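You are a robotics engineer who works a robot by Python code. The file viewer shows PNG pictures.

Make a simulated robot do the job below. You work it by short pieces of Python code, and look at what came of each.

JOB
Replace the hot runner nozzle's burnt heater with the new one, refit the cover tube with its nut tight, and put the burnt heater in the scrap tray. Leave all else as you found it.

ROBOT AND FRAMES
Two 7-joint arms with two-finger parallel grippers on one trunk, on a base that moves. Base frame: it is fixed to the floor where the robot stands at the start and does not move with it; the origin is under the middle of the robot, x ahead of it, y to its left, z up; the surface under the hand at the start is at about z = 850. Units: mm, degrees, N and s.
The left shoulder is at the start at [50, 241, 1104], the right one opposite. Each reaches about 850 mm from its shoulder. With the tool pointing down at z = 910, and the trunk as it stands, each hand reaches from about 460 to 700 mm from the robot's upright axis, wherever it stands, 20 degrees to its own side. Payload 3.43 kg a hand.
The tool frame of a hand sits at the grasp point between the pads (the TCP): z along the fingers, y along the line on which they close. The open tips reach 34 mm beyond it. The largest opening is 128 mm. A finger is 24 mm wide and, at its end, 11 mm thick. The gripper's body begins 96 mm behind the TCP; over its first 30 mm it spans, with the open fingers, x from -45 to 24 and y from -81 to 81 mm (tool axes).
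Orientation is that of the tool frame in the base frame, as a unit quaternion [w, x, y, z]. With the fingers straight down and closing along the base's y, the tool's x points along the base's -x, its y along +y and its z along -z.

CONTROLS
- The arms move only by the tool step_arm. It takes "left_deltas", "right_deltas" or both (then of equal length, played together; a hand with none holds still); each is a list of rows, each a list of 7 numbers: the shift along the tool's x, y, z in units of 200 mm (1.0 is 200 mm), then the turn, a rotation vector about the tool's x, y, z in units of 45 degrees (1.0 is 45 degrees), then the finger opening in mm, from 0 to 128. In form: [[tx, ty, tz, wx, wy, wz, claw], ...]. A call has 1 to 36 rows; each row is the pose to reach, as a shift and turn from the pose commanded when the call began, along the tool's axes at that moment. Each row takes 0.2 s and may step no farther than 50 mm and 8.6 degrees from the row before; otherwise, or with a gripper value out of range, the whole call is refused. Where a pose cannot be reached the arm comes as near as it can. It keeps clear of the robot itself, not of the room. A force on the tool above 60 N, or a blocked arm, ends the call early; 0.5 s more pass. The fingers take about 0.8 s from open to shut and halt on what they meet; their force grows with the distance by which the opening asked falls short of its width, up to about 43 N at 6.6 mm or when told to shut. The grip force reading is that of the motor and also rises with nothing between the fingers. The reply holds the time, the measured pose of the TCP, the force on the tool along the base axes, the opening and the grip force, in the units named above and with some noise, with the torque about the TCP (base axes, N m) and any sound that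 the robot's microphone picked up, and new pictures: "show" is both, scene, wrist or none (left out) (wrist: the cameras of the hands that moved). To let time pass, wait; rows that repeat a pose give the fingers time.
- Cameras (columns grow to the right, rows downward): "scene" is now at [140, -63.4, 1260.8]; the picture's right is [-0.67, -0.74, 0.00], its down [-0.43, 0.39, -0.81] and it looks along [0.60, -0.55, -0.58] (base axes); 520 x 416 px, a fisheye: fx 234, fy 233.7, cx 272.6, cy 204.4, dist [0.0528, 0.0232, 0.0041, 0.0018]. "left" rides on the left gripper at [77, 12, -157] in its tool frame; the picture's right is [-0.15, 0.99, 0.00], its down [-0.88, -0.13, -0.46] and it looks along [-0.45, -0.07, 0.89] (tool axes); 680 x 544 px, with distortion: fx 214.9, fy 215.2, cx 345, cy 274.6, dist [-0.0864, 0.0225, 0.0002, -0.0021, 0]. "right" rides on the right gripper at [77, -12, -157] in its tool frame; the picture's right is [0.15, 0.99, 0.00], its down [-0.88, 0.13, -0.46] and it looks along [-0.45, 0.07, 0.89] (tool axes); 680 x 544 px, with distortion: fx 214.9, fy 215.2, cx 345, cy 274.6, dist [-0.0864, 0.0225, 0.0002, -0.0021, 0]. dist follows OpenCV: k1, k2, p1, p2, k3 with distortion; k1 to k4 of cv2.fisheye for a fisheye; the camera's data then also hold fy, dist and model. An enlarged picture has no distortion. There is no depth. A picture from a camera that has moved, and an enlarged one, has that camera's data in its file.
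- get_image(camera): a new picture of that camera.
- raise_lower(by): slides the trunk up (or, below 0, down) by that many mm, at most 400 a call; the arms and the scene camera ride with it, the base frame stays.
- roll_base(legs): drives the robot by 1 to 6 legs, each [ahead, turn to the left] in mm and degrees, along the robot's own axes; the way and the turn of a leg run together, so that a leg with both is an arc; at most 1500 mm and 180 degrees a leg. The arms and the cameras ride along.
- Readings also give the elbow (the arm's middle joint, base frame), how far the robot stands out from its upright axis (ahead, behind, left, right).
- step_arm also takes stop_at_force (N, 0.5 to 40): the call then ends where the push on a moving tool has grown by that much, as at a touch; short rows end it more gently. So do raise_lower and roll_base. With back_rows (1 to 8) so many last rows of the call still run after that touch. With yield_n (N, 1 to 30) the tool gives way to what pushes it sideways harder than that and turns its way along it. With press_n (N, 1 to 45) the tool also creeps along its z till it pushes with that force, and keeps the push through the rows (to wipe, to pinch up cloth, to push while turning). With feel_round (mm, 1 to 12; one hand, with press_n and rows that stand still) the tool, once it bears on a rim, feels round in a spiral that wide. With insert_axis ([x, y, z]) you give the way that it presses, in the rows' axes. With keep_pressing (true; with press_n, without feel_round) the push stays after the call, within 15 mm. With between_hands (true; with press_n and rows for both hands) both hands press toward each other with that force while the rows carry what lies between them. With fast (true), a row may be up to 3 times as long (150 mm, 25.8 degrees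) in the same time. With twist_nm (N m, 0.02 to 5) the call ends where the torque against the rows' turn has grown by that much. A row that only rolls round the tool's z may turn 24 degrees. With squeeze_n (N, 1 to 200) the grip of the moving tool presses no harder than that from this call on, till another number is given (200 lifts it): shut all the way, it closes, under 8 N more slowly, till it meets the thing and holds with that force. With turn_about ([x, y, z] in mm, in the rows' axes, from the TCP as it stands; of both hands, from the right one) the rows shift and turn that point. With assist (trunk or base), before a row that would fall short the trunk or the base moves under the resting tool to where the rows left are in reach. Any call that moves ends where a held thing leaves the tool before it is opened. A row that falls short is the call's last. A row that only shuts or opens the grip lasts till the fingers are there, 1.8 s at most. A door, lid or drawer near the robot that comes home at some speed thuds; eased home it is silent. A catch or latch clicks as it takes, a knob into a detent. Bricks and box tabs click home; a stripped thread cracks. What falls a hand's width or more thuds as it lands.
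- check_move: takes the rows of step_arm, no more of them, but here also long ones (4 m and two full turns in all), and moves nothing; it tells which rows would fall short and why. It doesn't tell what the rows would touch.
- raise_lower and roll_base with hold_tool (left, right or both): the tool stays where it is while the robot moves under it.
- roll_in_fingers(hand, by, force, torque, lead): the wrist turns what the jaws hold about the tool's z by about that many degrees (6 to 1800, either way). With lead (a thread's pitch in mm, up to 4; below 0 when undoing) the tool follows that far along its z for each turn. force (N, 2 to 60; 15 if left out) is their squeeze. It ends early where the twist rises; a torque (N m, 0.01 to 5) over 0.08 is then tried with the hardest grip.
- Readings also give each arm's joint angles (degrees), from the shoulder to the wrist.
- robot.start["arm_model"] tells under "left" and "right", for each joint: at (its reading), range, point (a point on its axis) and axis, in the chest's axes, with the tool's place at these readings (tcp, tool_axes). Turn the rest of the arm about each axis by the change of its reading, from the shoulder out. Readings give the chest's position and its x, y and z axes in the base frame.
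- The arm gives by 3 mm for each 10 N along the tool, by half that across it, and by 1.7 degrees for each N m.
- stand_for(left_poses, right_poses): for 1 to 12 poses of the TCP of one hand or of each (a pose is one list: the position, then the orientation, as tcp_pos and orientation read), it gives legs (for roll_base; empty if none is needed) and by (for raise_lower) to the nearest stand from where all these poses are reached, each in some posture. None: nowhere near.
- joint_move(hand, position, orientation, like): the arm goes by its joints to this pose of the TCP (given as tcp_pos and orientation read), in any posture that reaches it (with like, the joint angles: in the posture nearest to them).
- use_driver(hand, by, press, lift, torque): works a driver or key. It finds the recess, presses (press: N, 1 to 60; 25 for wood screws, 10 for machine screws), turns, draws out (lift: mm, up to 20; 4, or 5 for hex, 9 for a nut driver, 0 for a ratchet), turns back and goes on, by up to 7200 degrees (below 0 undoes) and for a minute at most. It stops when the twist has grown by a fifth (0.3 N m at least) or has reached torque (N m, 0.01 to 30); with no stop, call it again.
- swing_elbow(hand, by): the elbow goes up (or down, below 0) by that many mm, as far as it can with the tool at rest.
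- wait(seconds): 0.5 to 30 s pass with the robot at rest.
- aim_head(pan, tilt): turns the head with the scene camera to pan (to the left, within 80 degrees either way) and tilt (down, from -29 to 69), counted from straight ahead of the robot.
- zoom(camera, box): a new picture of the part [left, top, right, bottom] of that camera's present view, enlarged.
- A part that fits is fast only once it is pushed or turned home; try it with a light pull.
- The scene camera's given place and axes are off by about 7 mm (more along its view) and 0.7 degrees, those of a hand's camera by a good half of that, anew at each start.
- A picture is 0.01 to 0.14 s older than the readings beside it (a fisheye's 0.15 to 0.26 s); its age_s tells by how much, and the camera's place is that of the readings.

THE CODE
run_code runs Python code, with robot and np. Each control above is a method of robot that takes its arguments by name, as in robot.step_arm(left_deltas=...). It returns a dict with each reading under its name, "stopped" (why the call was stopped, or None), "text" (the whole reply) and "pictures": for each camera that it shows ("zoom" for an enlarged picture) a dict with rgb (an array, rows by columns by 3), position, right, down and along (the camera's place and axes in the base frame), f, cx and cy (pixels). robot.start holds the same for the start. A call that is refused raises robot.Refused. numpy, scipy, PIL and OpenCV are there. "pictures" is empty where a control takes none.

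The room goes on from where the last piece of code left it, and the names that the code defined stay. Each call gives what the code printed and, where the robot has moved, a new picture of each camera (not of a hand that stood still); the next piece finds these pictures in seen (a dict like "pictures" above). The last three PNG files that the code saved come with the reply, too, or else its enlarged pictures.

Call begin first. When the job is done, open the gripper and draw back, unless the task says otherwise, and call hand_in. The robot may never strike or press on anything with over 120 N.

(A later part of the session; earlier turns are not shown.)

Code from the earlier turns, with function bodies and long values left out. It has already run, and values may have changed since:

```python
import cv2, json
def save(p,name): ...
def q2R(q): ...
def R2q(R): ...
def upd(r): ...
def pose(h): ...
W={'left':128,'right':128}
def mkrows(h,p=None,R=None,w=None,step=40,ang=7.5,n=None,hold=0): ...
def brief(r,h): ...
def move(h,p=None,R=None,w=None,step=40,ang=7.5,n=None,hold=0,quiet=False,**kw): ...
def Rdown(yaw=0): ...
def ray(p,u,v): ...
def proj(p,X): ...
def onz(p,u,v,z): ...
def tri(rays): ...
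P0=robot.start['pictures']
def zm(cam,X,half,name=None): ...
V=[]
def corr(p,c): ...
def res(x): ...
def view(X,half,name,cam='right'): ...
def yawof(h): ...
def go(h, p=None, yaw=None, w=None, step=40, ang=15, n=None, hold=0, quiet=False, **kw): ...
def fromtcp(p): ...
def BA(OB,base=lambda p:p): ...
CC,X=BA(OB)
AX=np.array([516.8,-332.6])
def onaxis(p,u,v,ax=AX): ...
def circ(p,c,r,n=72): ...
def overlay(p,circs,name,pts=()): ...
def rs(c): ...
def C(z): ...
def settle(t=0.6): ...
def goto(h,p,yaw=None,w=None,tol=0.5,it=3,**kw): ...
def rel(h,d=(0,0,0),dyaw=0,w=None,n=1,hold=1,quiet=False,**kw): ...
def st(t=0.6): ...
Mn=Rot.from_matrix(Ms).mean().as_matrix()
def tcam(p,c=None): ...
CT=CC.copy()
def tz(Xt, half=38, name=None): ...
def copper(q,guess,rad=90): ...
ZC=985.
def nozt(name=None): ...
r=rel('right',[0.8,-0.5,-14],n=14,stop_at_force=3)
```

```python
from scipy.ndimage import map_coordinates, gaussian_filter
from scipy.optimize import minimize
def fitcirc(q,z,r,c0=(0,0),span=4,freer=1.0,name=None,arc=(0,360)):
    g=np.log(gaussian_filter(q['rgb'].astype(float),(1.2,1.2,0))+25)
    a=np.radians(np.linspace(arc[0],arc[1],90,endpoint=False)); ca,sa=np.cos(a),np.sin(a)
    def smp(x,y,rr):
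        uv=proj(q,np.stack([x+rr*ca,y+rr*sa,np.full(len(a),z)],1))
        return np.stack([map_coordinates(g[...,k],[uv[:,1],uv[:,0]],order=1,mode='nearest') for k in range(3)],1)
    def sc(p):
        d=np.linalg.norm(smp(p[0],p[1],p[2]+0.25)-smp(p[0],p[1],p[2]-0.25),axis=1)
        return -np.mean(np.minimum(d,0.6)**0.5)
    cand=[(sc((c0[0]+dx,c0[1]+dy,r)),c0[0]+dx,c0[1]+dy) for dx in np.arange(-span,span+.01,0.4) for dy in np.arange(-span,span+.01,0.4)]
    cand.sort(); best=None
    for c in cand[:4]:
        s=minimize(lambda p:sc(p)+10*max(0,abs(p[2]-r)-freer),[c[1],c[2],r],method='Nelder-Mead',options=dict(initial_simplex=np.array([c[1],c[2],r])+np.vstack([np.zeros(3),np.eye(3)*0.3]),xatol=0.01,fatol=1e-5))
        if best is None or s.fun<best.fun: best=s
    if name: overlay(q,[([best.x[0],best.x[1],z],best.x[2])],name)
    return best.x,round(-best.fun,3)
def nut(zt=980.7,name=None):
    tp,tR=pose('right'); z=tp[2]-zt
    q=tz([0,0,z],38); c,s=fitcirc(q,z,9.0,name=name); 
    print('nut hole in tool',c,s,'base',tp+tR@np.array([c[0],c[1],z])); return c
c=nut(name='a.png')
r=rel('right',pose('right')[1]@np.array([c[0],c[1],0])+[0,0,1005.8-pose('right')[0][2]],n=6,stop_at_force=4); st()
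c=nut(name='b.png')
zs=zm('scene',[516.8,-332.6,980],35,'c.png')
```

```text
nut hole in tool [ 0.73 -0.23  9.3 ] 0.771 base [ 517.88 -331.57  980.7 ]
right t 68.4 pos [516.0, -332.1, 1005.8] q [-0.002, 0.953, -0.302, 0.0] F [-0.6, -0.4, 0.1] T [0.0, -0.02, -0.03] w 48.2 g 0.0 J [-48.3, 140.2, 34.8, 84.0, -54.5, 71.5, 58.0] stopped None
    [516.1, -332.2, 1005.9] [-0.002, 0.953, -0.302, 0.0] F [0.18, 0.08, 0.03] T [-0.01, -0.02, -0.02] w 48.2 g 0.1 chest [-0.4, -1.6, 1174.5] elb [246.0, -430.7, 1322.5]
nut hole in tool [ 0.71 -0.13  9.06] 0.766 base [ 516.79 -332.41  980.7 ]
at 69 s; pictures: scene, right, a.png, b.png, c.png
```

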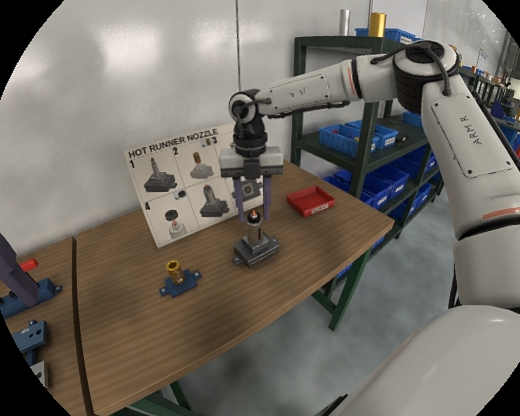

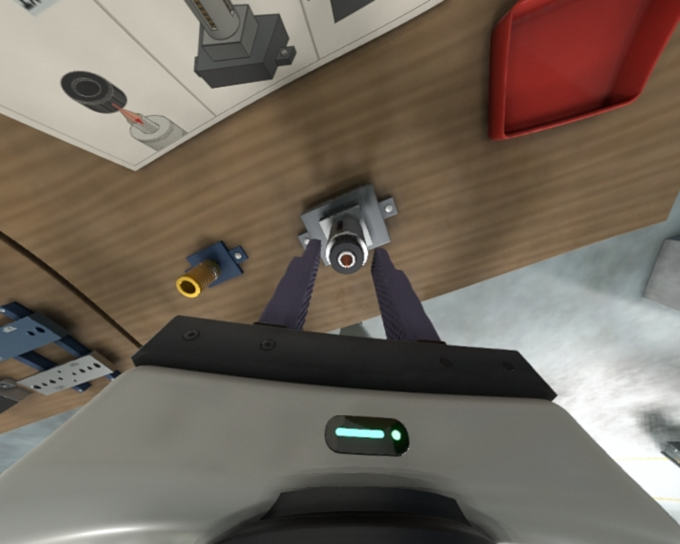

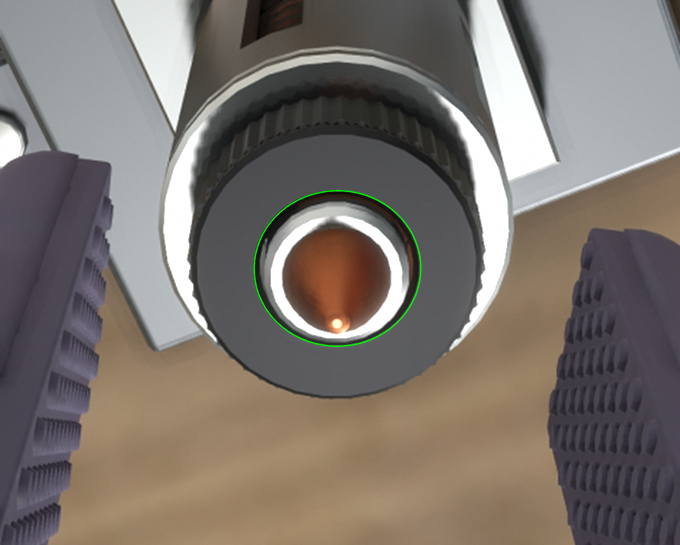

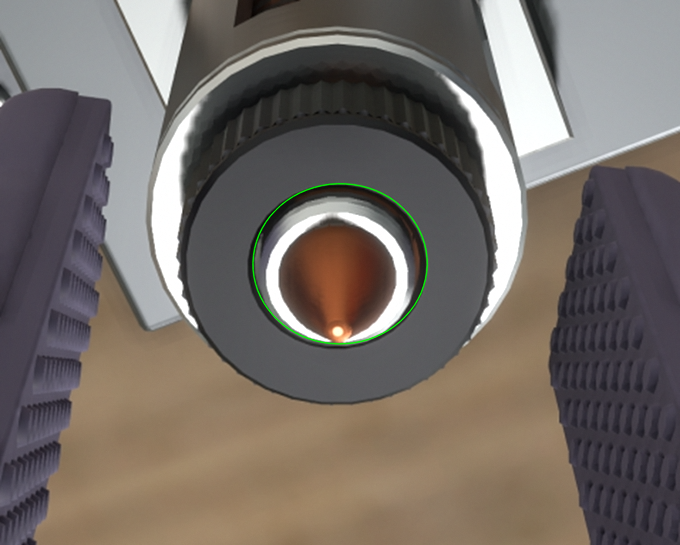

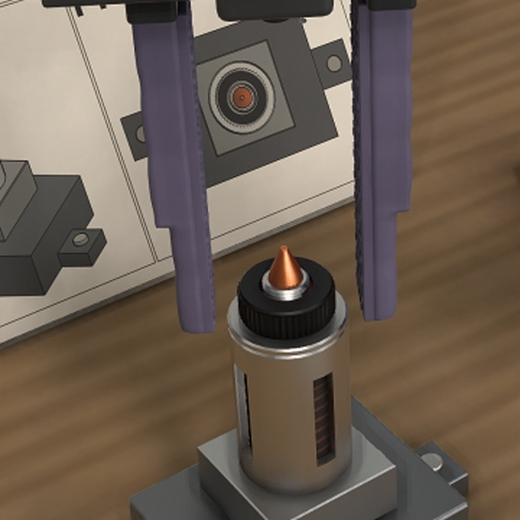

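```python
rel('right',w=0,hold=1,squeeze_n=200); st()
q0=tz([0,0,25],38,'a.png')
for i in range(6):
    rel('right',dyaw=4,n=2,quiet=True,twist_nm=2.0); r=st(0.5); print(yawof('right'))
tz([0,0,25],38,'b.png');
zs=zm('scene',[516.8,-332.6,960],35,'c.png')
```

```text
right t 70.0 pos [516.1, -332.1, 1006.0] q [-0.003, 0.953, -0.302, 0.001] F [-0.4, 0.6, -0.5] T [-0.02, -0.09, 0.06] w 30.6 g 43.2 J [-48.3, 140.2, 34.8, 84.0, -54.5, 71.5, 58.0] stopped None
    [516.1, -332.1, 1006.0] [-0.003, 0.953, -0.301, 0.001] F [-0.38, -0.14, 0.3] T [0.1, 0.01, 0.0] w 30.6 g 42.6 chest [-0.4, -1.6, 1174.5] elb [246.0, -430.7, 1322.5]
    [516.1, -332.0, 1006.0] [-0.002, 0.963, -0.27, 0.0] F [1.79, -1.46, -0.01] T [-0.07, -0.01, -0.07] w 30.6 g 42.7 chest [0.7, -0.4, 1174.4] elb [244.9, -433.6, 1322.9]
148.67566819322883
    [516.1, -332.1, 1006.0] [-0.001, 0.972, -0.236, 0.0] F [1.93, 2.0, -0.28] T [-0.04, 0.05, -0.06] w 30.6 g 43.1 chest [0.6, 0.1, 1174.4] elb [246.4, -432.2, 1324.5]
152.70549707251848
    [516.1, -332.0, 1006.0] [-0.001, 0.98, -0.199, 0.0] F [2.55, 2.34, -0.58] T [-0.05, -0.02, -0.08] w 30.6 g 42.8 chest [0.6, 0.1, 1174.4] elb [244.6, -435.2, 1319.6]
157.04301358155072
    [516.1, -332.1, 1006.0] [0.0, 0.986, -0.164, 0.0] F [2.39, 2.16, -0.07] T [-0.04, -0.05, -0.03] w 30.6 g 42.9 chest [0.6, 0.1, 1174.4] elb [243.8, -433.3, 1321.9]
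161.11305017437408
    [516.1, -332.1, 1006.0] [-0.002, 0.991, -0.131, 0.0] F [0.58, 2.19, 1.34] T [0.0, -0.02, -0.03] w 30.6 g 43.0 chest [0.1, 0.6, 1173.0] elb [244.3, -436.4, 1318.8]
164.93943370791726
    [516.1, -332.1, 1006.0] [-0.001, 0.995, -0.098, 0.0] F [-0.01, 0.09, 2.76] T [0.0, 0.03, -0.02] w 30.6 g 43.4 chest [-0.0, 0.4, 1173.0] elb [245.6, -438.5, 1316.9]
168.7498686364746
at 78 s; pictures: scene, right, a.png, b.png, c.png
```

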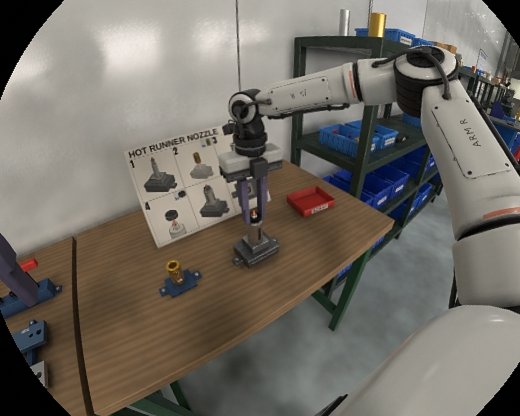

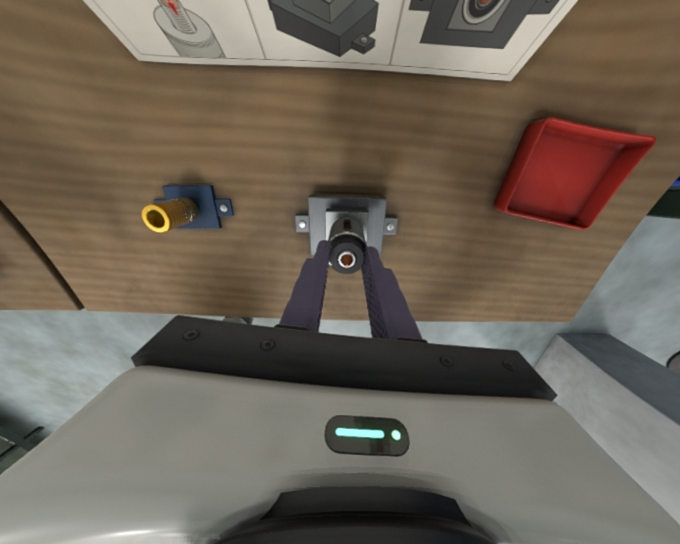

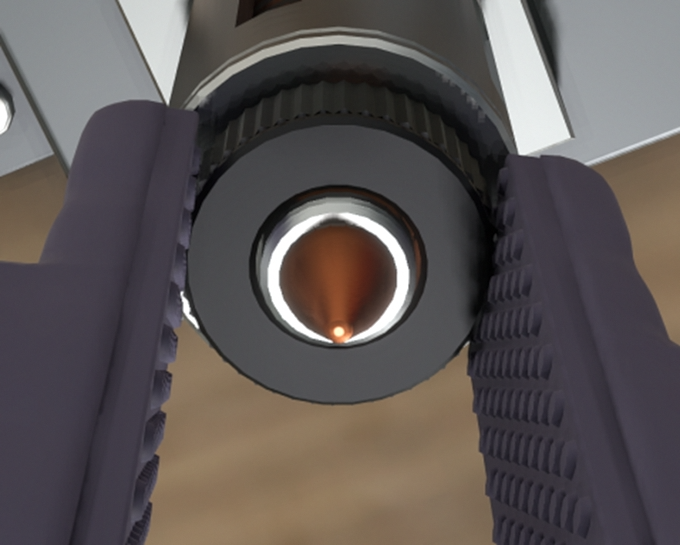

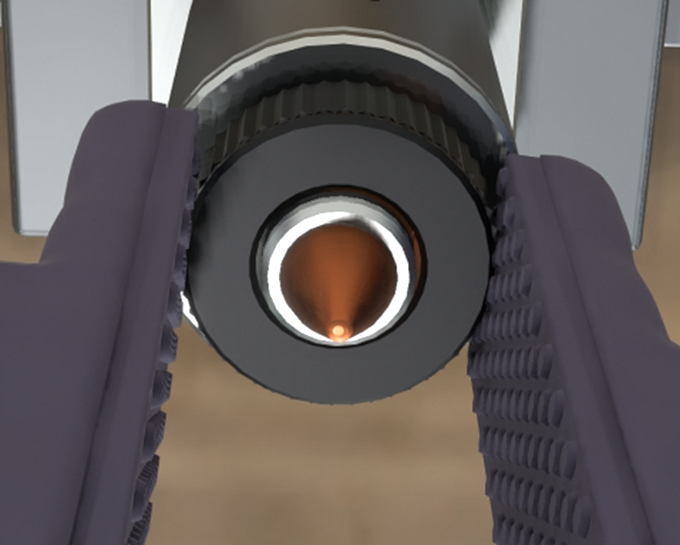

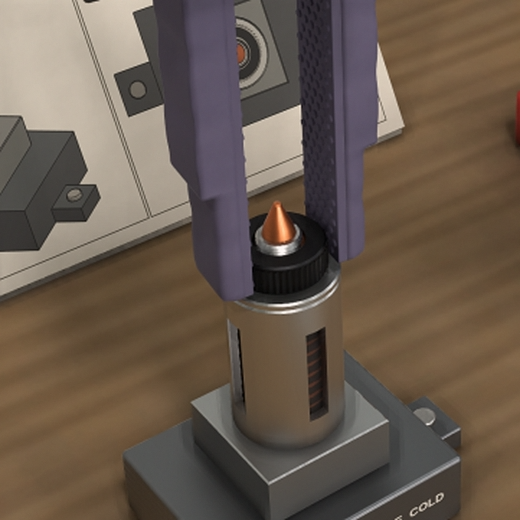

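```python
for i in range(4):
    r=rel('right',[0,0,0.25],dyaw=44,n=4,quiet=True,twist_nm=1.0); print(r['stopped'],r['right_joint angles']); r=st(0.5); print(yawof('right'))
tz([0,0,25],38,'b.png');
zs=zm('scene',[516.8,-332.6,960],35,'c.png')
```

```text
None [-52.8, 136.4, 43.6, 83.9, -61.2, 76.2, -7.2]
    [516.2, -332.3, 1006.2] [0.0, 0.959, 0.283, -0.002] F [0.56, 0.06, 0.7] T [0.05, 0.02, 0.0] w 30.6 g 43.0 chest [0.8, 0.8, 1175.1] elb [245.1, -444.5, 1305.6]
-147.1175634602856
None [-55.5, 134.4, 48.7, 83.8, -64.4, 78.6, -50.0]
    [516.8, -331.7, 1007.0] [-0.001, 0.782, 0.623, 0.002] F [-2.32, 1.18, 0.39] T [-0.02, 0.09, -0.05] w 30.6 g 43.4 chest [0.6, 0.9, 1174.8] elb [246.3, -453.5, 1292.1]
-102.91319092426552
None [-56.4, 134.0, 50.4, 83.5, -65.2, 79.7, -94.0]
    [517.1, -331.7, 1007.1] [-0.002, 0.491, 0.871, 0.001] F [-1.95, 2.0, -0.11] T [0.04, -0.05, 0.04] w 30.6 g 42.8 chest [-0.3, 0.6, 1172.5] elb [244.2, -453.5, 1286.2]
-58.82161083506956
None [-56.9, 133.9, 51.1, 83.3, -65.6, 80.3, -137.7]
    [517.1, -332.4, 1006.7] [-0.003, 0.13, 0.991, 0.002] F [0.48, 3.89, 0.17] T [0.06, 0.01, -0.02] w 30.6 g 42.9 chest [-0.1, 0.8, 1172.4] elb [245.5, -456.8, 1289.2]
-14.947436447952127
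at 84 s; pictures: scene, right, b.png, c.png
```

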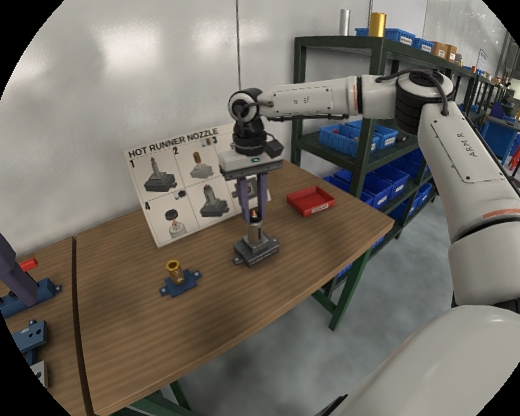

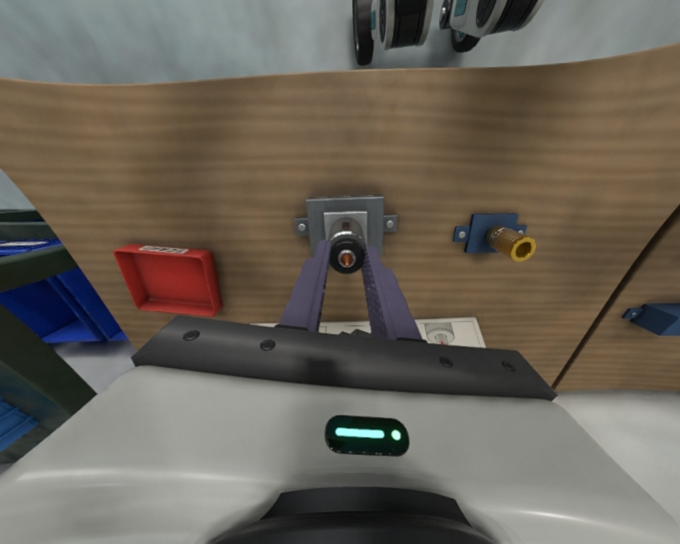

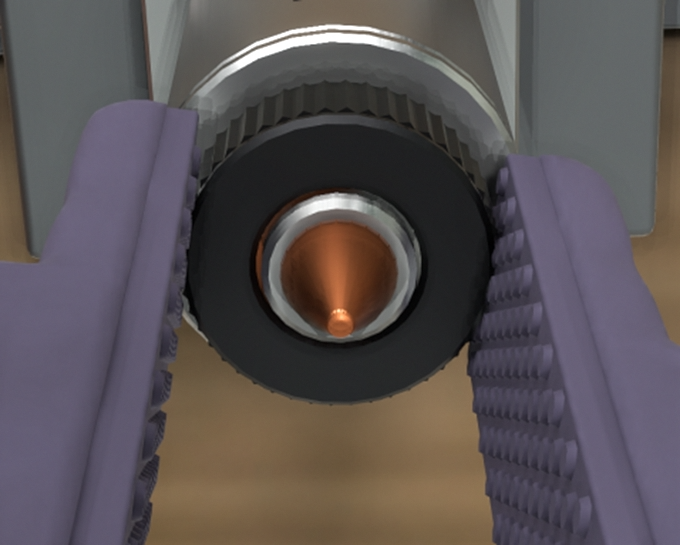

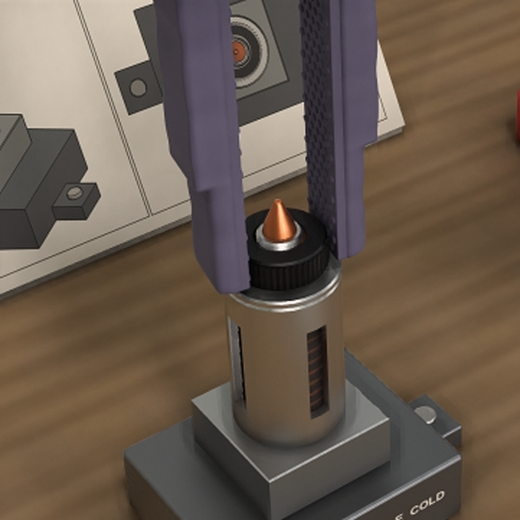

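```python
rel('right',w=42,hold=2)
rel('right',dyaw=-110,n=6,hold=2); st(); c=nut(981.8)
r=upd(robot.roll_in_fingers(hand='right',by=-720,force=20,lead=-2)); print(r['text']); 
W['right']=round(r['right_width'])
st()
tz([0,0,25],38,'b.png');
zs=zm('scene',[516.8,-332.6,960],35,'c.png')
```

```text
right t 85.2 pos [517.1, -333.9, 1006.2] q [0.001, 0.13, 0.991, -0.001] F [-0.2, -0.2, 0.3] T [-0.03, -0.02, 0.02] w 42.7 g 0.1 J [-56.7, 133.7, 51.0, 83.8, -66.1, 80.0, -137.5] stopped None
right t 86.9 pos [517.1, -332.4, 1007.8] q [-0.004, 0.888, 0.46, -0.003] F [0.0, -1.2, -0.3] T [-0.06, 0.0, -0.01] w 42.7 g 0.1 J [-49.6, 139.6, 37.1, 83.0, -55.7, 73.4, -31.7] stopped None
    [516.9, -332.3, 1007.9] [-0.003, 0.887, 0.462, -0.003] F [-0.02, -0.43, 0.11] T [0.0, 0.02, -0.01] w 42.7 g 0.0 chest [0.7, -0.5, 1173.3] elb [243.4, -431.7, 1317.4]
nut hole in tool [-0.34 -0.5   8.65] 0.748 base [ 516.08 -332.22  981.81]
time: 150.2
left_tcp_pos: [366.5, 127.6, 1200.8]
left_orientation: [0.0, -0.001, 1.0, 0.0]
left_contact_force: [0.5, 1.0, 0.4]
left_mean force: [-0.11, 0.15, 0.21]
left_wrist_torque: [-0.02, -0.01, 0.0]
left_width: 128.1
left_grip_force: 0.1
left_joint angles: [128.2, 33.1, -88.3, 99.0, -53.7, 105.9, -108.2]
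left_elbow: [265.4, 391.9, 1341.1]
right_tcp_pos: [518.1, -331.7, 1010.8]
right_orientation: [-0.004, 0.889, 0.458, -0.005]
right_contact_force: [1.0, 0.2, 0.5]
right_mean force: [-0.19, 0.03, -0.19]
right_wrist_torque: [0.03, 0.0, 0.01]
right_width: 47.9
right_grip_force: 0.1
right_joint angles: [-48.4, 140.9, 35.0, 82.7, -53.8, 72.9, -32.2]
right_elbow: [242.8, -427.2, 1325.4]
trunk travel left (down, up): [-345.0, 56.0]
robot x, y, heading: [1.2, 0.9, -0.1]
stands out: [586.0, 280.0, 453.0, 500.0]
chest position: [0.6, 0.4, 1173.3]
chest axes: [[1.0, 0.0, 0.0], [0.0, 1.0, 0.0], [0.0, 0.0, 1.0]]
head pan, tilt: [-42.1, 35.5]
fingers rolled: -720.0
strokes: 6
    [518.1, -331.7, 1010.8] [-0.004, 0.889, 0.458, -0.005] F [0.05, 0.02, 0.09] T [-0.03, 0.01, -0.02] w 47.9 g 0.1 chest [0.6, 0.4, 1173.3] elb [242.8, -427.2, 1325.4]
at 151 s; pictures: scene, right, b.png, c.png
```

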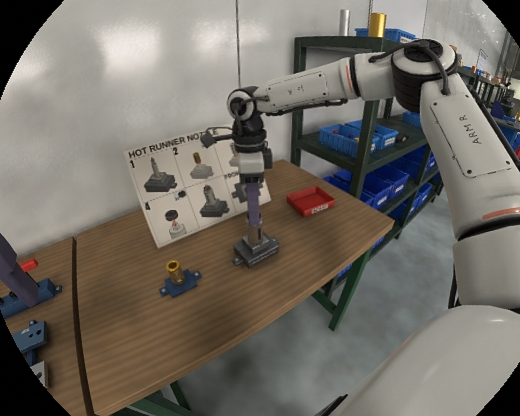

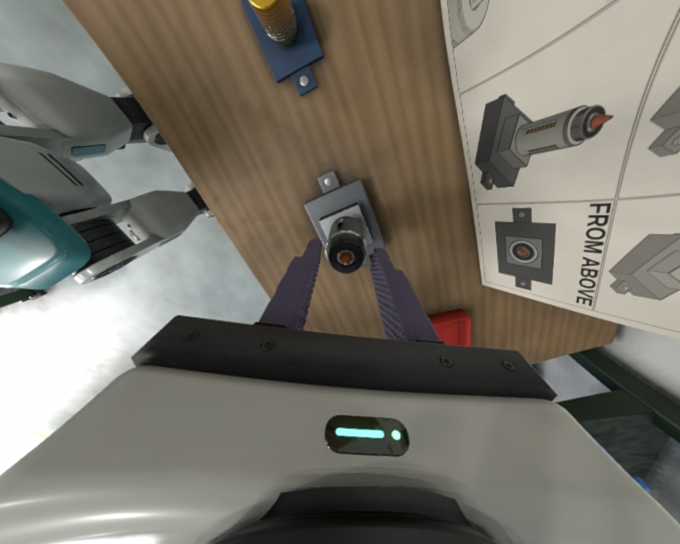

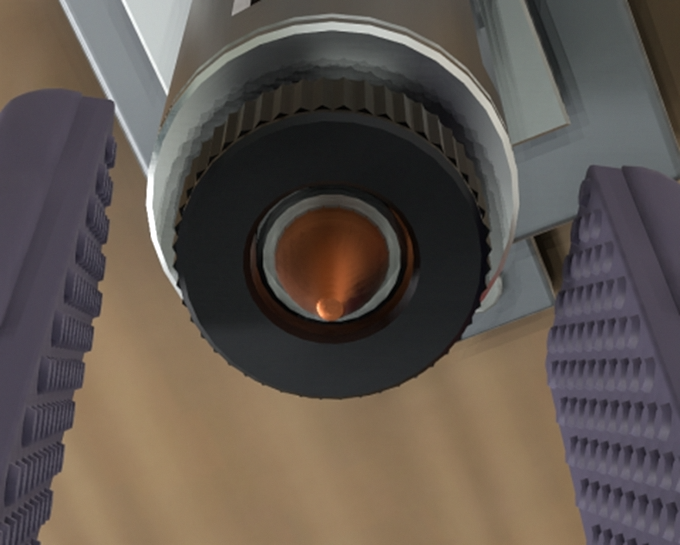

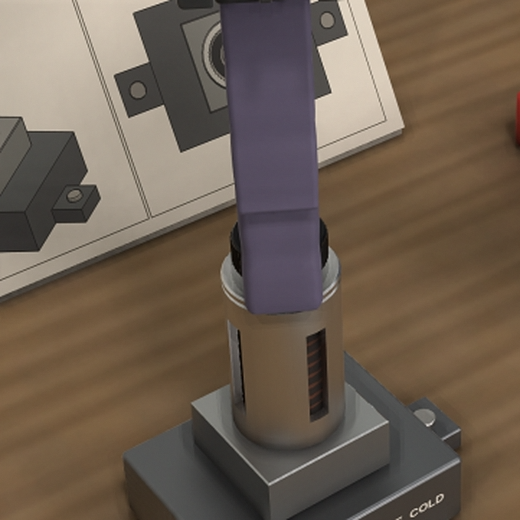

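```python
rel('right',[-0.7,-0.3,0],dyaw=90,n=5,hold=2); st()
c=nut(985.8,'a.png')
zs=zm('scene',[516.8,-332.6,960],35,'c.png')
```

```text
right t 152.3 pos [516.2, -331.6, 1010.0] q [0.0, 0.305, 0.952, -0.006] F [0.4, -0.2, 0.1] T [-0.03, 0.0, -0.01] w 47.9 g 0.1 J [-53.4, 136.1, 46.0, 83.9, -62.8, 78.2, -117.5] stopped None
    [516.2, -331.8, 1010.1] [0.001, 0.307, 0.952, -0.007] F [0.0, -0.43, -0.12] T [0.0, -0.03, 0.02] w 47.9 g 0.1 chest [-0.1, 0.1, 1172.8] elb [245.3, -446.1, 1301.4]
nut hole in tool [ 0.48 -0.03  9.21] 0.682 base [ 515.74 -331.88  985.8 ]
at 153 s; pictures: scene, right, a.png, c.png
```

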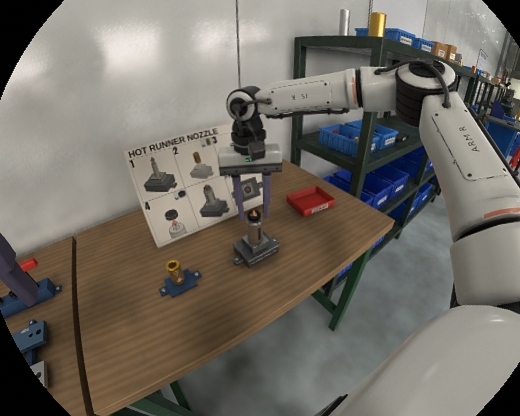

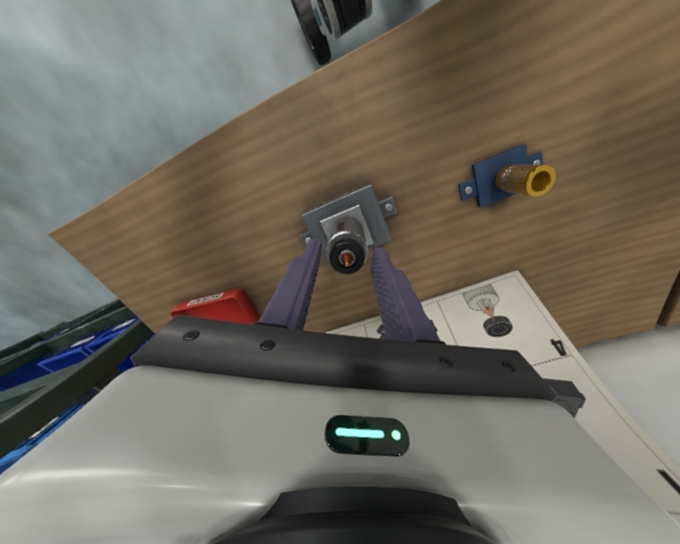

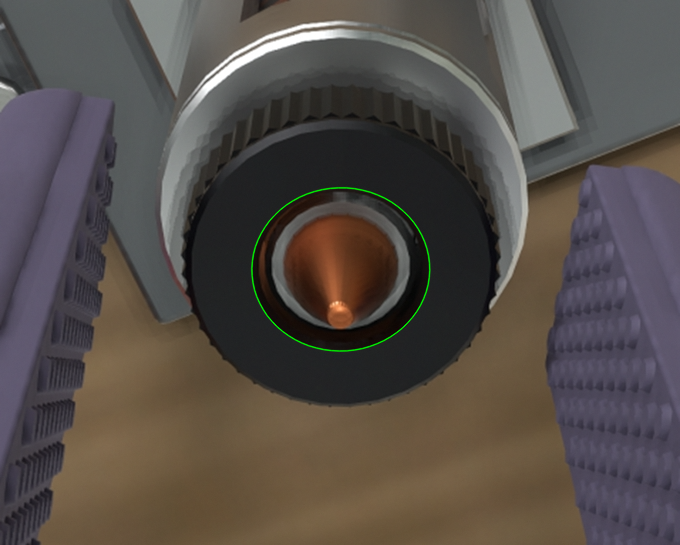

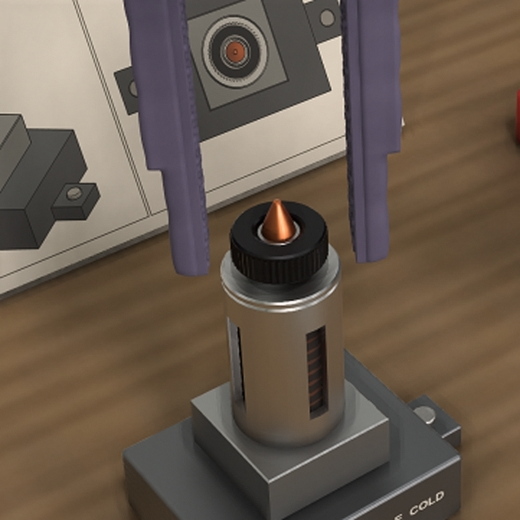

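```python
go('right',[516.6,-332.1,1010.8],-125,hold=2); st(); c=nut(985.8)
r=upd(robot.roll_in_fingers(hand='right',by=-1440,force=20,lead=-2)); print(r['stopped'], r['text'][-200:]); 
st()
tz([0,0,25],38,'b.png');
zs=zm('scene',[516.8,-332.6,960],35,'c.png')
```

```text
right t 155.8 pos [516.0, -332.5, 1011.9] q [0.001, 0.886, 0.463, -0.001] F [0.1, -1.1, -0.2] T [-0.02, 0.02, 0.01] w 47.9 g 0.0 J [-47.6, 140.5, 34.7, 83.8, -54.4, 72.3, -32.3] stopped None
    [516.1, -332.3, 1012.1] [0.002, 0.886, 0.465, 0.0] F [0.11, 0.25, 0.07] T [0.0, -0.01, -0.02] w 47.9 g 0.0 chest [-0.1, 0.1, 1173.1] elb [242.4, -428.6, 1329.8]
nut hole in tool [ 1.44 -0.56  9.13] 0.645 base [ 516.5  -330.89  985.8 ]
it has come off its thread and is still held .1, 1173.1]
chest axes: [[1.0, 0.0, -0.0001], [0.0, 1.0, 0.0], [0.0001, 0.0, 1.0]]
head pan, tilt: [-42.1, 35.5]
fingers rolled: -300.0
strokes: 3
stopped: it has come off its thread and is still held
    [515.5, -332.4, 1017.9] [0.003, 0.043, 0.999, 0.002] F [0.06, -0.46, -0.35] T [-0.04, -0.01, 0.0] w 30.4 g 41.1 chest [-0.1, 0.1, 1173.1] elb [240.8, -449.7, 1301.7]
at 178 s; pictures: scene, right, b.png, c.png
```

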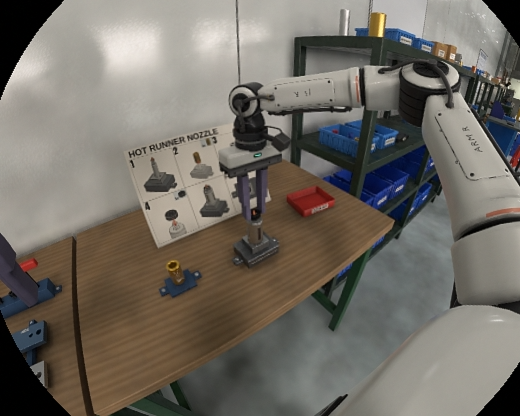

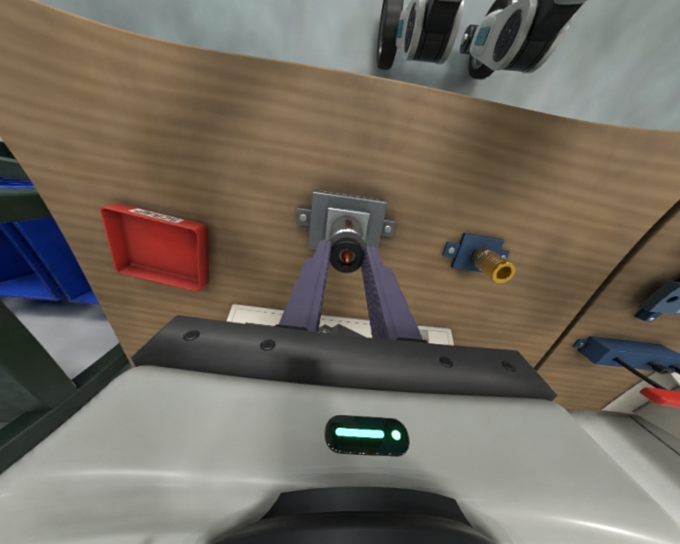

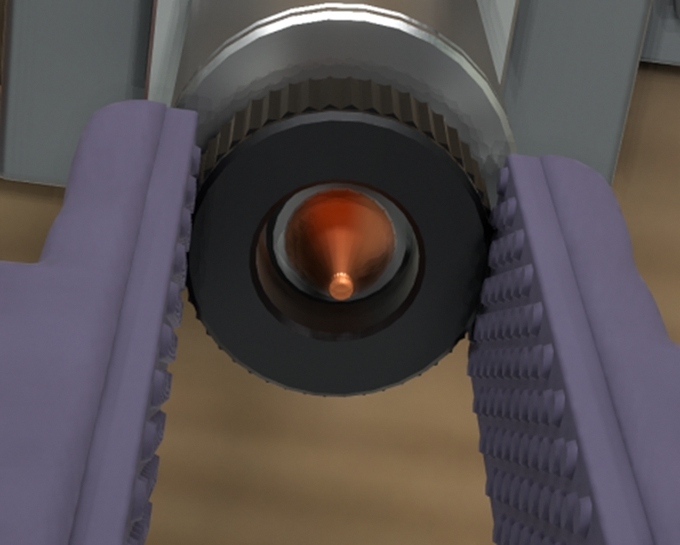

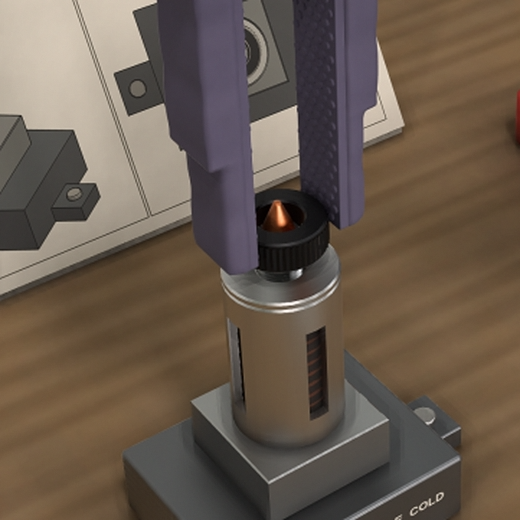

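```python
W['right']=0
rel('right',[0,0,35],n=12,stop_at_force=6); st()
zs=zm('scene',[516.8,-332.6,980],35,'a.png')
go('right',[470,-470,1055],-5)
go('right',[470,-470,915],-5,hold=2); st()
zs=zm('scene',[470,-470,880],35,'c.png')
```

```text
right t 180.9 pos [514.8, -331.8, 1053.3] q [0.003, 0.043, 0.999, 0.002] F [0.3, 0.1, -0.1] T [-0.01, 0.01, -0.03] w 30.1 g 40.9 J [-49.5, 136.2, 47.3, 81.9, -60.5, 82.9, -149.6] stopped None
    [514.8, -331.9, 1053.1] [0.003, 0.043, 0.999, 0.002] F [0.01, -0.01, -0.84] T [-0.02, -0.02, 0.01] w 30.1 g 41.2 chest [-0.1, 0.1, 1173.1] elb [237.2, -445.4, 1316.3]
right t 182.8 pos [473.0, -473.6, 1055.2] q [0.001, 0.043, 0.999, 0.001] F [0.1, 0.3, -0.4] T [0.03, 0.0, 0.03] w 30.1 g 41.1 J [-42.5, 119.8, 41.7, 79.1, -67.9, 89.4, -165.8] stopped None
right t 184.1 pos [465.9, -466.4, 914.0] q [-0.001, 0.044, 0.999, -0.001] F [-0.6, -0.6, -1.2] T [0.0, -0.02, -0.03] w 30.1 g 41.1 J [-56.6, 116.9, 38.2, 85.7, -73.1, 70.6, -162.0] stopped None
    [466.1, -466.6, 914.4] [-0.001, 0.044, 0.999, -0.001] F [-0.01, 0.38, -0.58] T [0.01, 0.02, 0.04] w 30.1 g 41.5 chest [0.5, -0.2, 1175.5] elb [187.5, -511.3, 1244.2]
at 185 s; pictures: scene, right, a.png, c.png
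```

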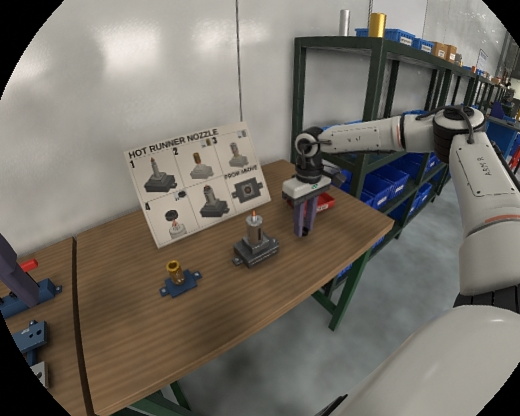

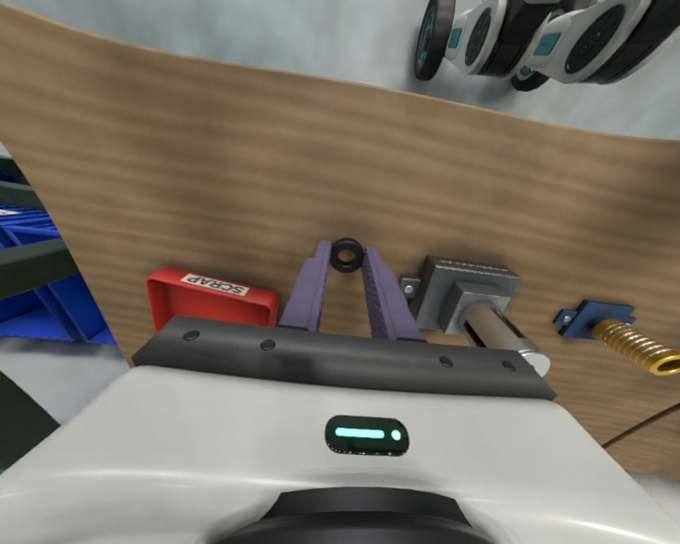

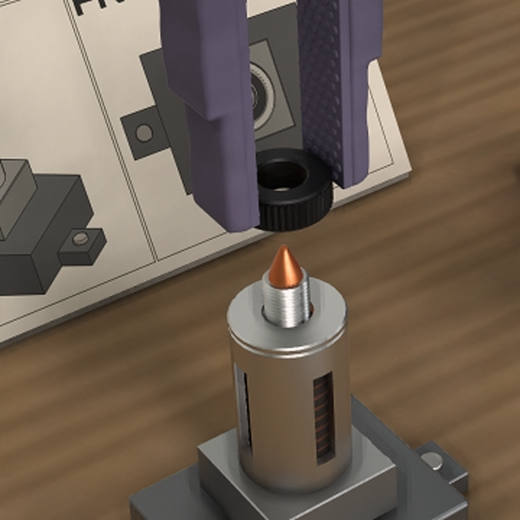

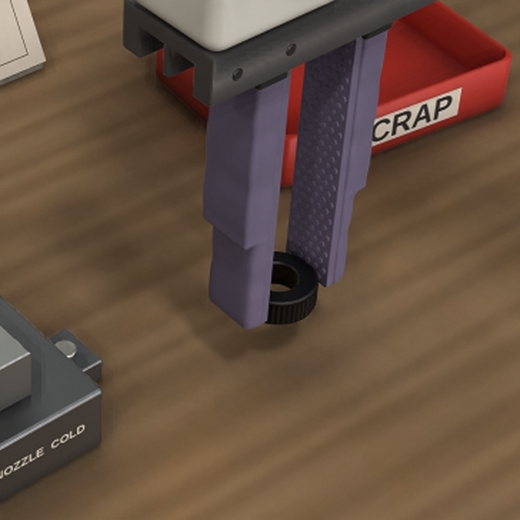

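```python
rel('right',[0,0,-15],n=3); st()
rel('right',[0,0,-22],n=22,stop_at_force=3); st()
NUTP=pose('right')[0].copy()
tz([0,0,25],38,'a.png')
```

```text
right t 185.6 pos [468.4, -468.6, 900.8] q [0.0, 0.044, 0.999, -0.001] F [-0.2, -0.3, -0.2] T [-0.05, 0.0, 0.01] w 30.1 g 41.3 J [-58.8, 117.5, 37.9, 84.8, -72.9, 68.3, -162.4] stopped None
    [468.1, -468.5, 900.5] [-0.001, 0.044, 0.999, -0.001] F [0.09, 0.09, -0.75] T [0.0, -0.01, 0.02] w 30.1 g 41.6 chest [0.4, -0.2, 1175.5] elb [190.9, -511.1, 1242.7]
right t 189.4 pos [467.8, -466.6, 888.8] q [0.0, 0.044, 0.999, -0.001] F [-0.3, 0.3, 0.0] T [0.0, 0.0, 0.0] w 30.1 g 40.7 J [-57.7, 119.4, 33.2, 84.8, -70.5, 64.8, -162.9] stopped stopped in row 14 (right hand): the force on the tool changed by as much as was asked; the commanded pose now lies on the row's line, as far along as the tool got
    [468.6, -468.1, 889.2] [-0.001, 0.044, 0.999, -0.001] F [-0.6, -0.17, -0.03] T [0.02, 0.0, -0.01] w 30.1 g 40.6 chest [0.3, -0.2, 1175.8] elb [195.5, -504.9, 1246.8]
at 190 s; pictures: scene, right, a.png
```

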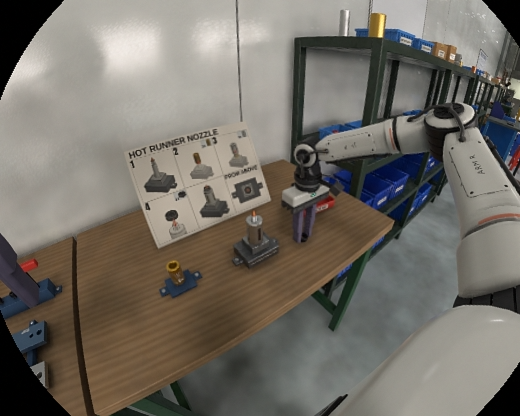

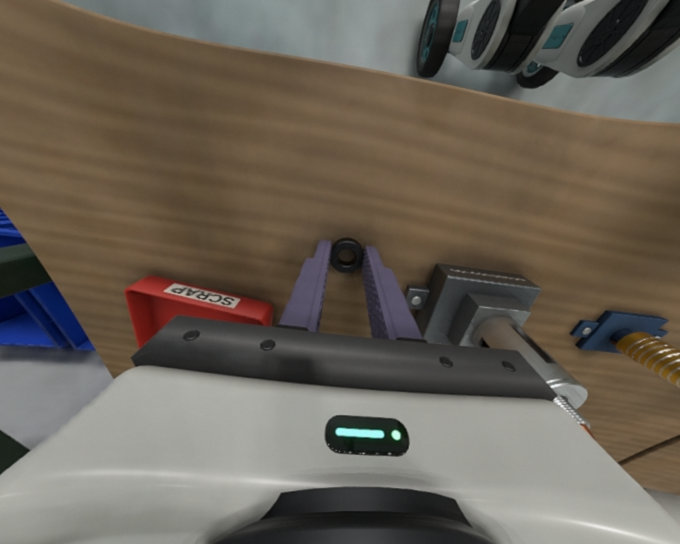

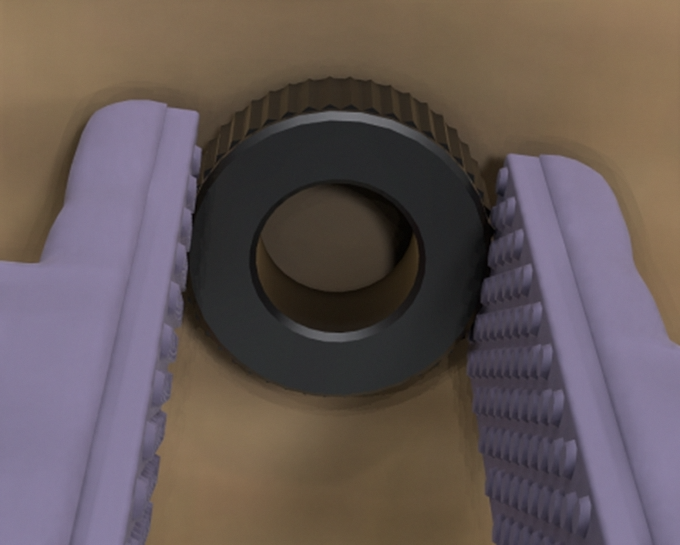

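```python
rel('right',w=48,hold=2); st()
go('right',[468.6,-468.1,1050],-20,step=30,hold=2); st()
go('right',[516.3,-331.8,1045],-35,w=58,step=25,hold=2); st()
go('right',[516.3,-331.8,1012],-35,step=10,hold=2); st()
def cfit(zb,r,name=None,**k):
    tp,tR=pose('right'); z=tp[2]-zb
    q=tz([0,0,z],38); c,s=fitcirc(q,z,r,name=name,**k); 
    print('circle in tool',c,s,'base',tp+tR@np.array([c[0],c[1],z])); return c
c=cfit(968.7,20,'a.png')
zs=zm('scene',[516.8,-332.6,960],35,'c.png')
```

```text
right t 191.0 pos [468.7, -468.1, 889.2] q [-0.001, 0.044, 0.999, -0.001] F [-0.6, 0.0, -0.2] T [0.03, -0.03, -0.01] w 48.2 g 0.0 J [-57.9, 119.5, 33.3, 84.5, -70.4, 64.8, -163.2] stopped None
    [468.6, -468.1, 889.2] [-0.001, 0.044, 0.999, -0.001] F [0.25, -0.12, -0.08] T [0.02, -0.02, 0.01] w 48.2 g 0.1 chest [0.4, -0.2, 1175.8] elb [195.2, -504.8, 1247.3]
right t 193.4 pos [469.6, -469.5, 1051.4] q [0.0, 0.172, 0.985, -0.001] F [-0.1, -0.2, 0.1] T [-0.03, 0.02, 0.0] w 48.2 g 0.1 J [-38.0, 122.1, 33.4, 81.0, -64.2, 85.5, -151.3] stopped None
    [469.5, -469.6, 1051.1] [0.0, 0.171, 0.985, -0.002] F [0.01, 0.07, 0.18] T [-0.01, -0.01, -0.01] w 48.2 g 0.0 chest [0.4, -0.2, 1175.8] elb [171.1, -497.4, 1300.3]
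right t 195.7 pos [513.3, -330.2, 1043.4] q [0.002, 0.303, 0.953, 0.001] F [0.4, -0.1, -0.2] T [0.0, 0.02, 0.02] w 58.2 g 0.1 J [-46.1, 139.2, 39.0, 83.1, -55.5, 77.8, -120.9] stopped None
    [513.4, -330.1, 1043.5] [0.002, 0.302, 0.953, 0.001] F [-0.4, -0.21, 0.37] T [0.0, -0.02, -0.03] w 58.2 g 0.0 chest [0.4, -0.2, 1175.1] elb [234.3, -436.2, 1333.8]
right t 197.5 pos [516.9, -330.9, 1011.7] q [0.001, 0.302, 0.953, 0.001] F [0.6, -0.3, -1.0] T [-0.04, -0.02, -0.01] w 58.2 g 0.1 J [-49.2, 139.0, 38.0, 83.7, -56.7, 73.9, -120.8] stopped None
    [517.0, -330.8, 1012.0] [0.002, 0.302, 0.953, 0.001] F [-0.29, -0.12, -0.12] T [-0.02, -0.02, -0.01] w 58.2 g 0.0 chest [0.4, -0.2, 1175.1] elb [242.2, -432.2, 1320.3]
circle in tool [ 0.88 -0.54 20.37] 0.677 base [ 516.16 -330.7   968.7 ]
at 198 s; pictures: scene, right, a.png, c.png
```

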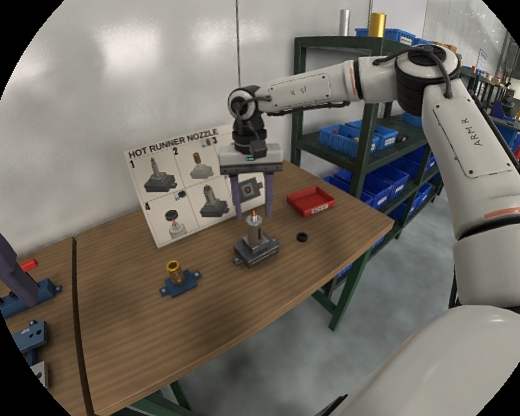

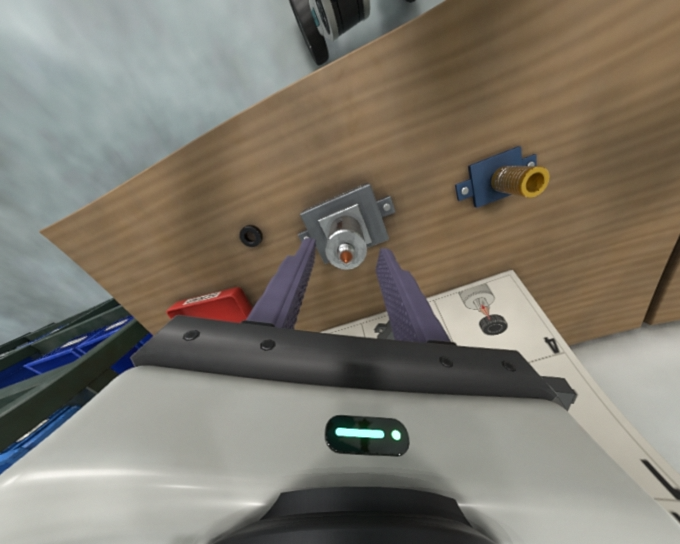

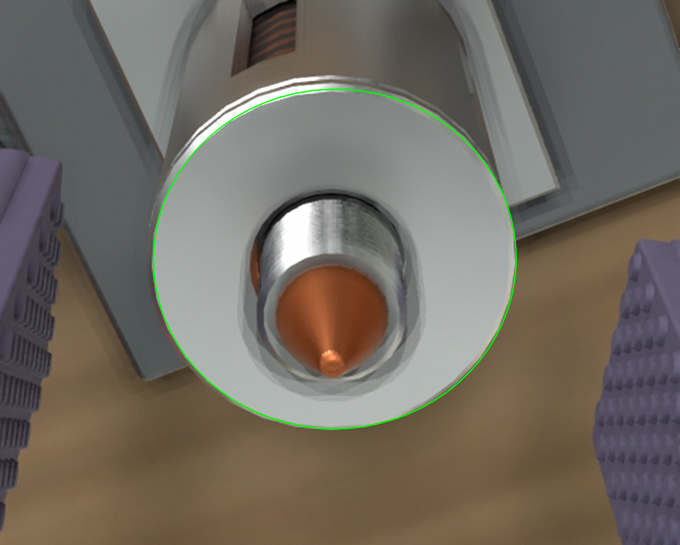

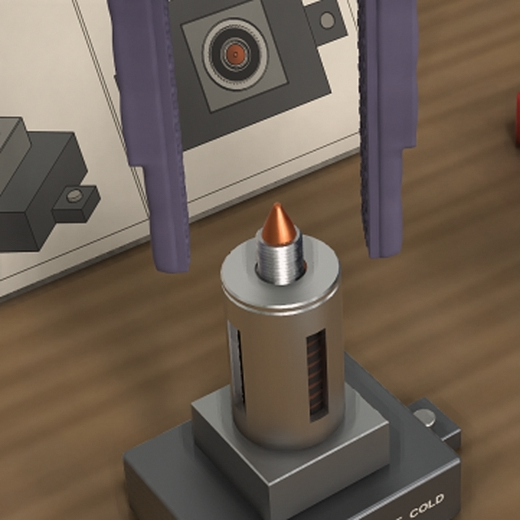

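```python
r=rel('right',pose('right')[1]@np.array([c[0],c[1],0])+[0,0,971-pose('right')[0][2]],n=10,stop_at_force=4); st()
c=cfit(968.7,20.3,'a.png')
rel('right',w=0,hold=1,squeeze_n=30); st()
TUBEG=pose('right')[0].copy()
rel('right',[0,0,20],n=10,stop_at_force=15); st()
tz([0,0,10],45,'b.png')
zs=zm('scene',[516.8,-332.6,950],35,'c.png')
```

```text
right t 200.5 pos [516.7, -329.1, 971.8] q [0.001, 0.302, 0.953, 0.001] F [1.4, 0.1, -0.4] T [0.01, 0.0, -0.01] w 58.2 g 0.1 J [-53.1, 139.1, 36.7, 85.1, -58.4, 68.5, -119.8] stopped None
    [516.6, -329.1, 972.1] [0.002, 0.302, 0.953, 0.001] F [-0.01, -0.23, -0.09] T [-0.02, 0.01, 0.0] w 58.2 g 0.1 chest [0.4, -0.2, 1175.1] elb [254.4, -434.1, 1306.4]
circle in tool [-0.86 -1.94 20.61] 0.693 base [ 516.2  -331.17  968.7 ]
right t 202.5 pos [516.9, -332.1, 970.8] q [-0.005, 0.303, 0.953, 0.001] F [-1.1, -1.3, 0.5] T [-0.01, -0.02, -0.03] w 40.6 g 29.1 J [-53.4, 139.1, 36.9, 84.4, -58.0, 69.0, -120.3] stopped None
    [516.9, -332.2, 970.8] [-0.005, 0.303, 0.953, 0.001] F [-1.69, -2.26, 0.56] T [-0.01, 0.04, -0.05] w 40.6 g 29.1 chest [0.2, -0.4, 1175.1] elb [253.1, -435.2, 1306.5]
right t 205.6 pos [518.0, -330.8, 992.3] q [-0.005, 0.303, 0.953, 0.001] F [-1.1, -0.5, -1.9] T [-0.05, 0.05, -0.02] w 40.6 g 28.7 J [-51.3, 139.3, 37.3, 83.9, -56.9, 71.5, -120.8] stopped None
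    [518.0, -330.9, 992.5] [-0.005, 0.303, 0.953, 0.001] F [-0.75, -0.7, -2.34] T [0.01, 0.01, 0.02] w 40.6 g 28.8 chest [0.5, -0.3, 1175.1] elb [248.3, -432.7, 1314.2]
at 206 s; pictures: scene, right, a.png, b.png, c.png
```

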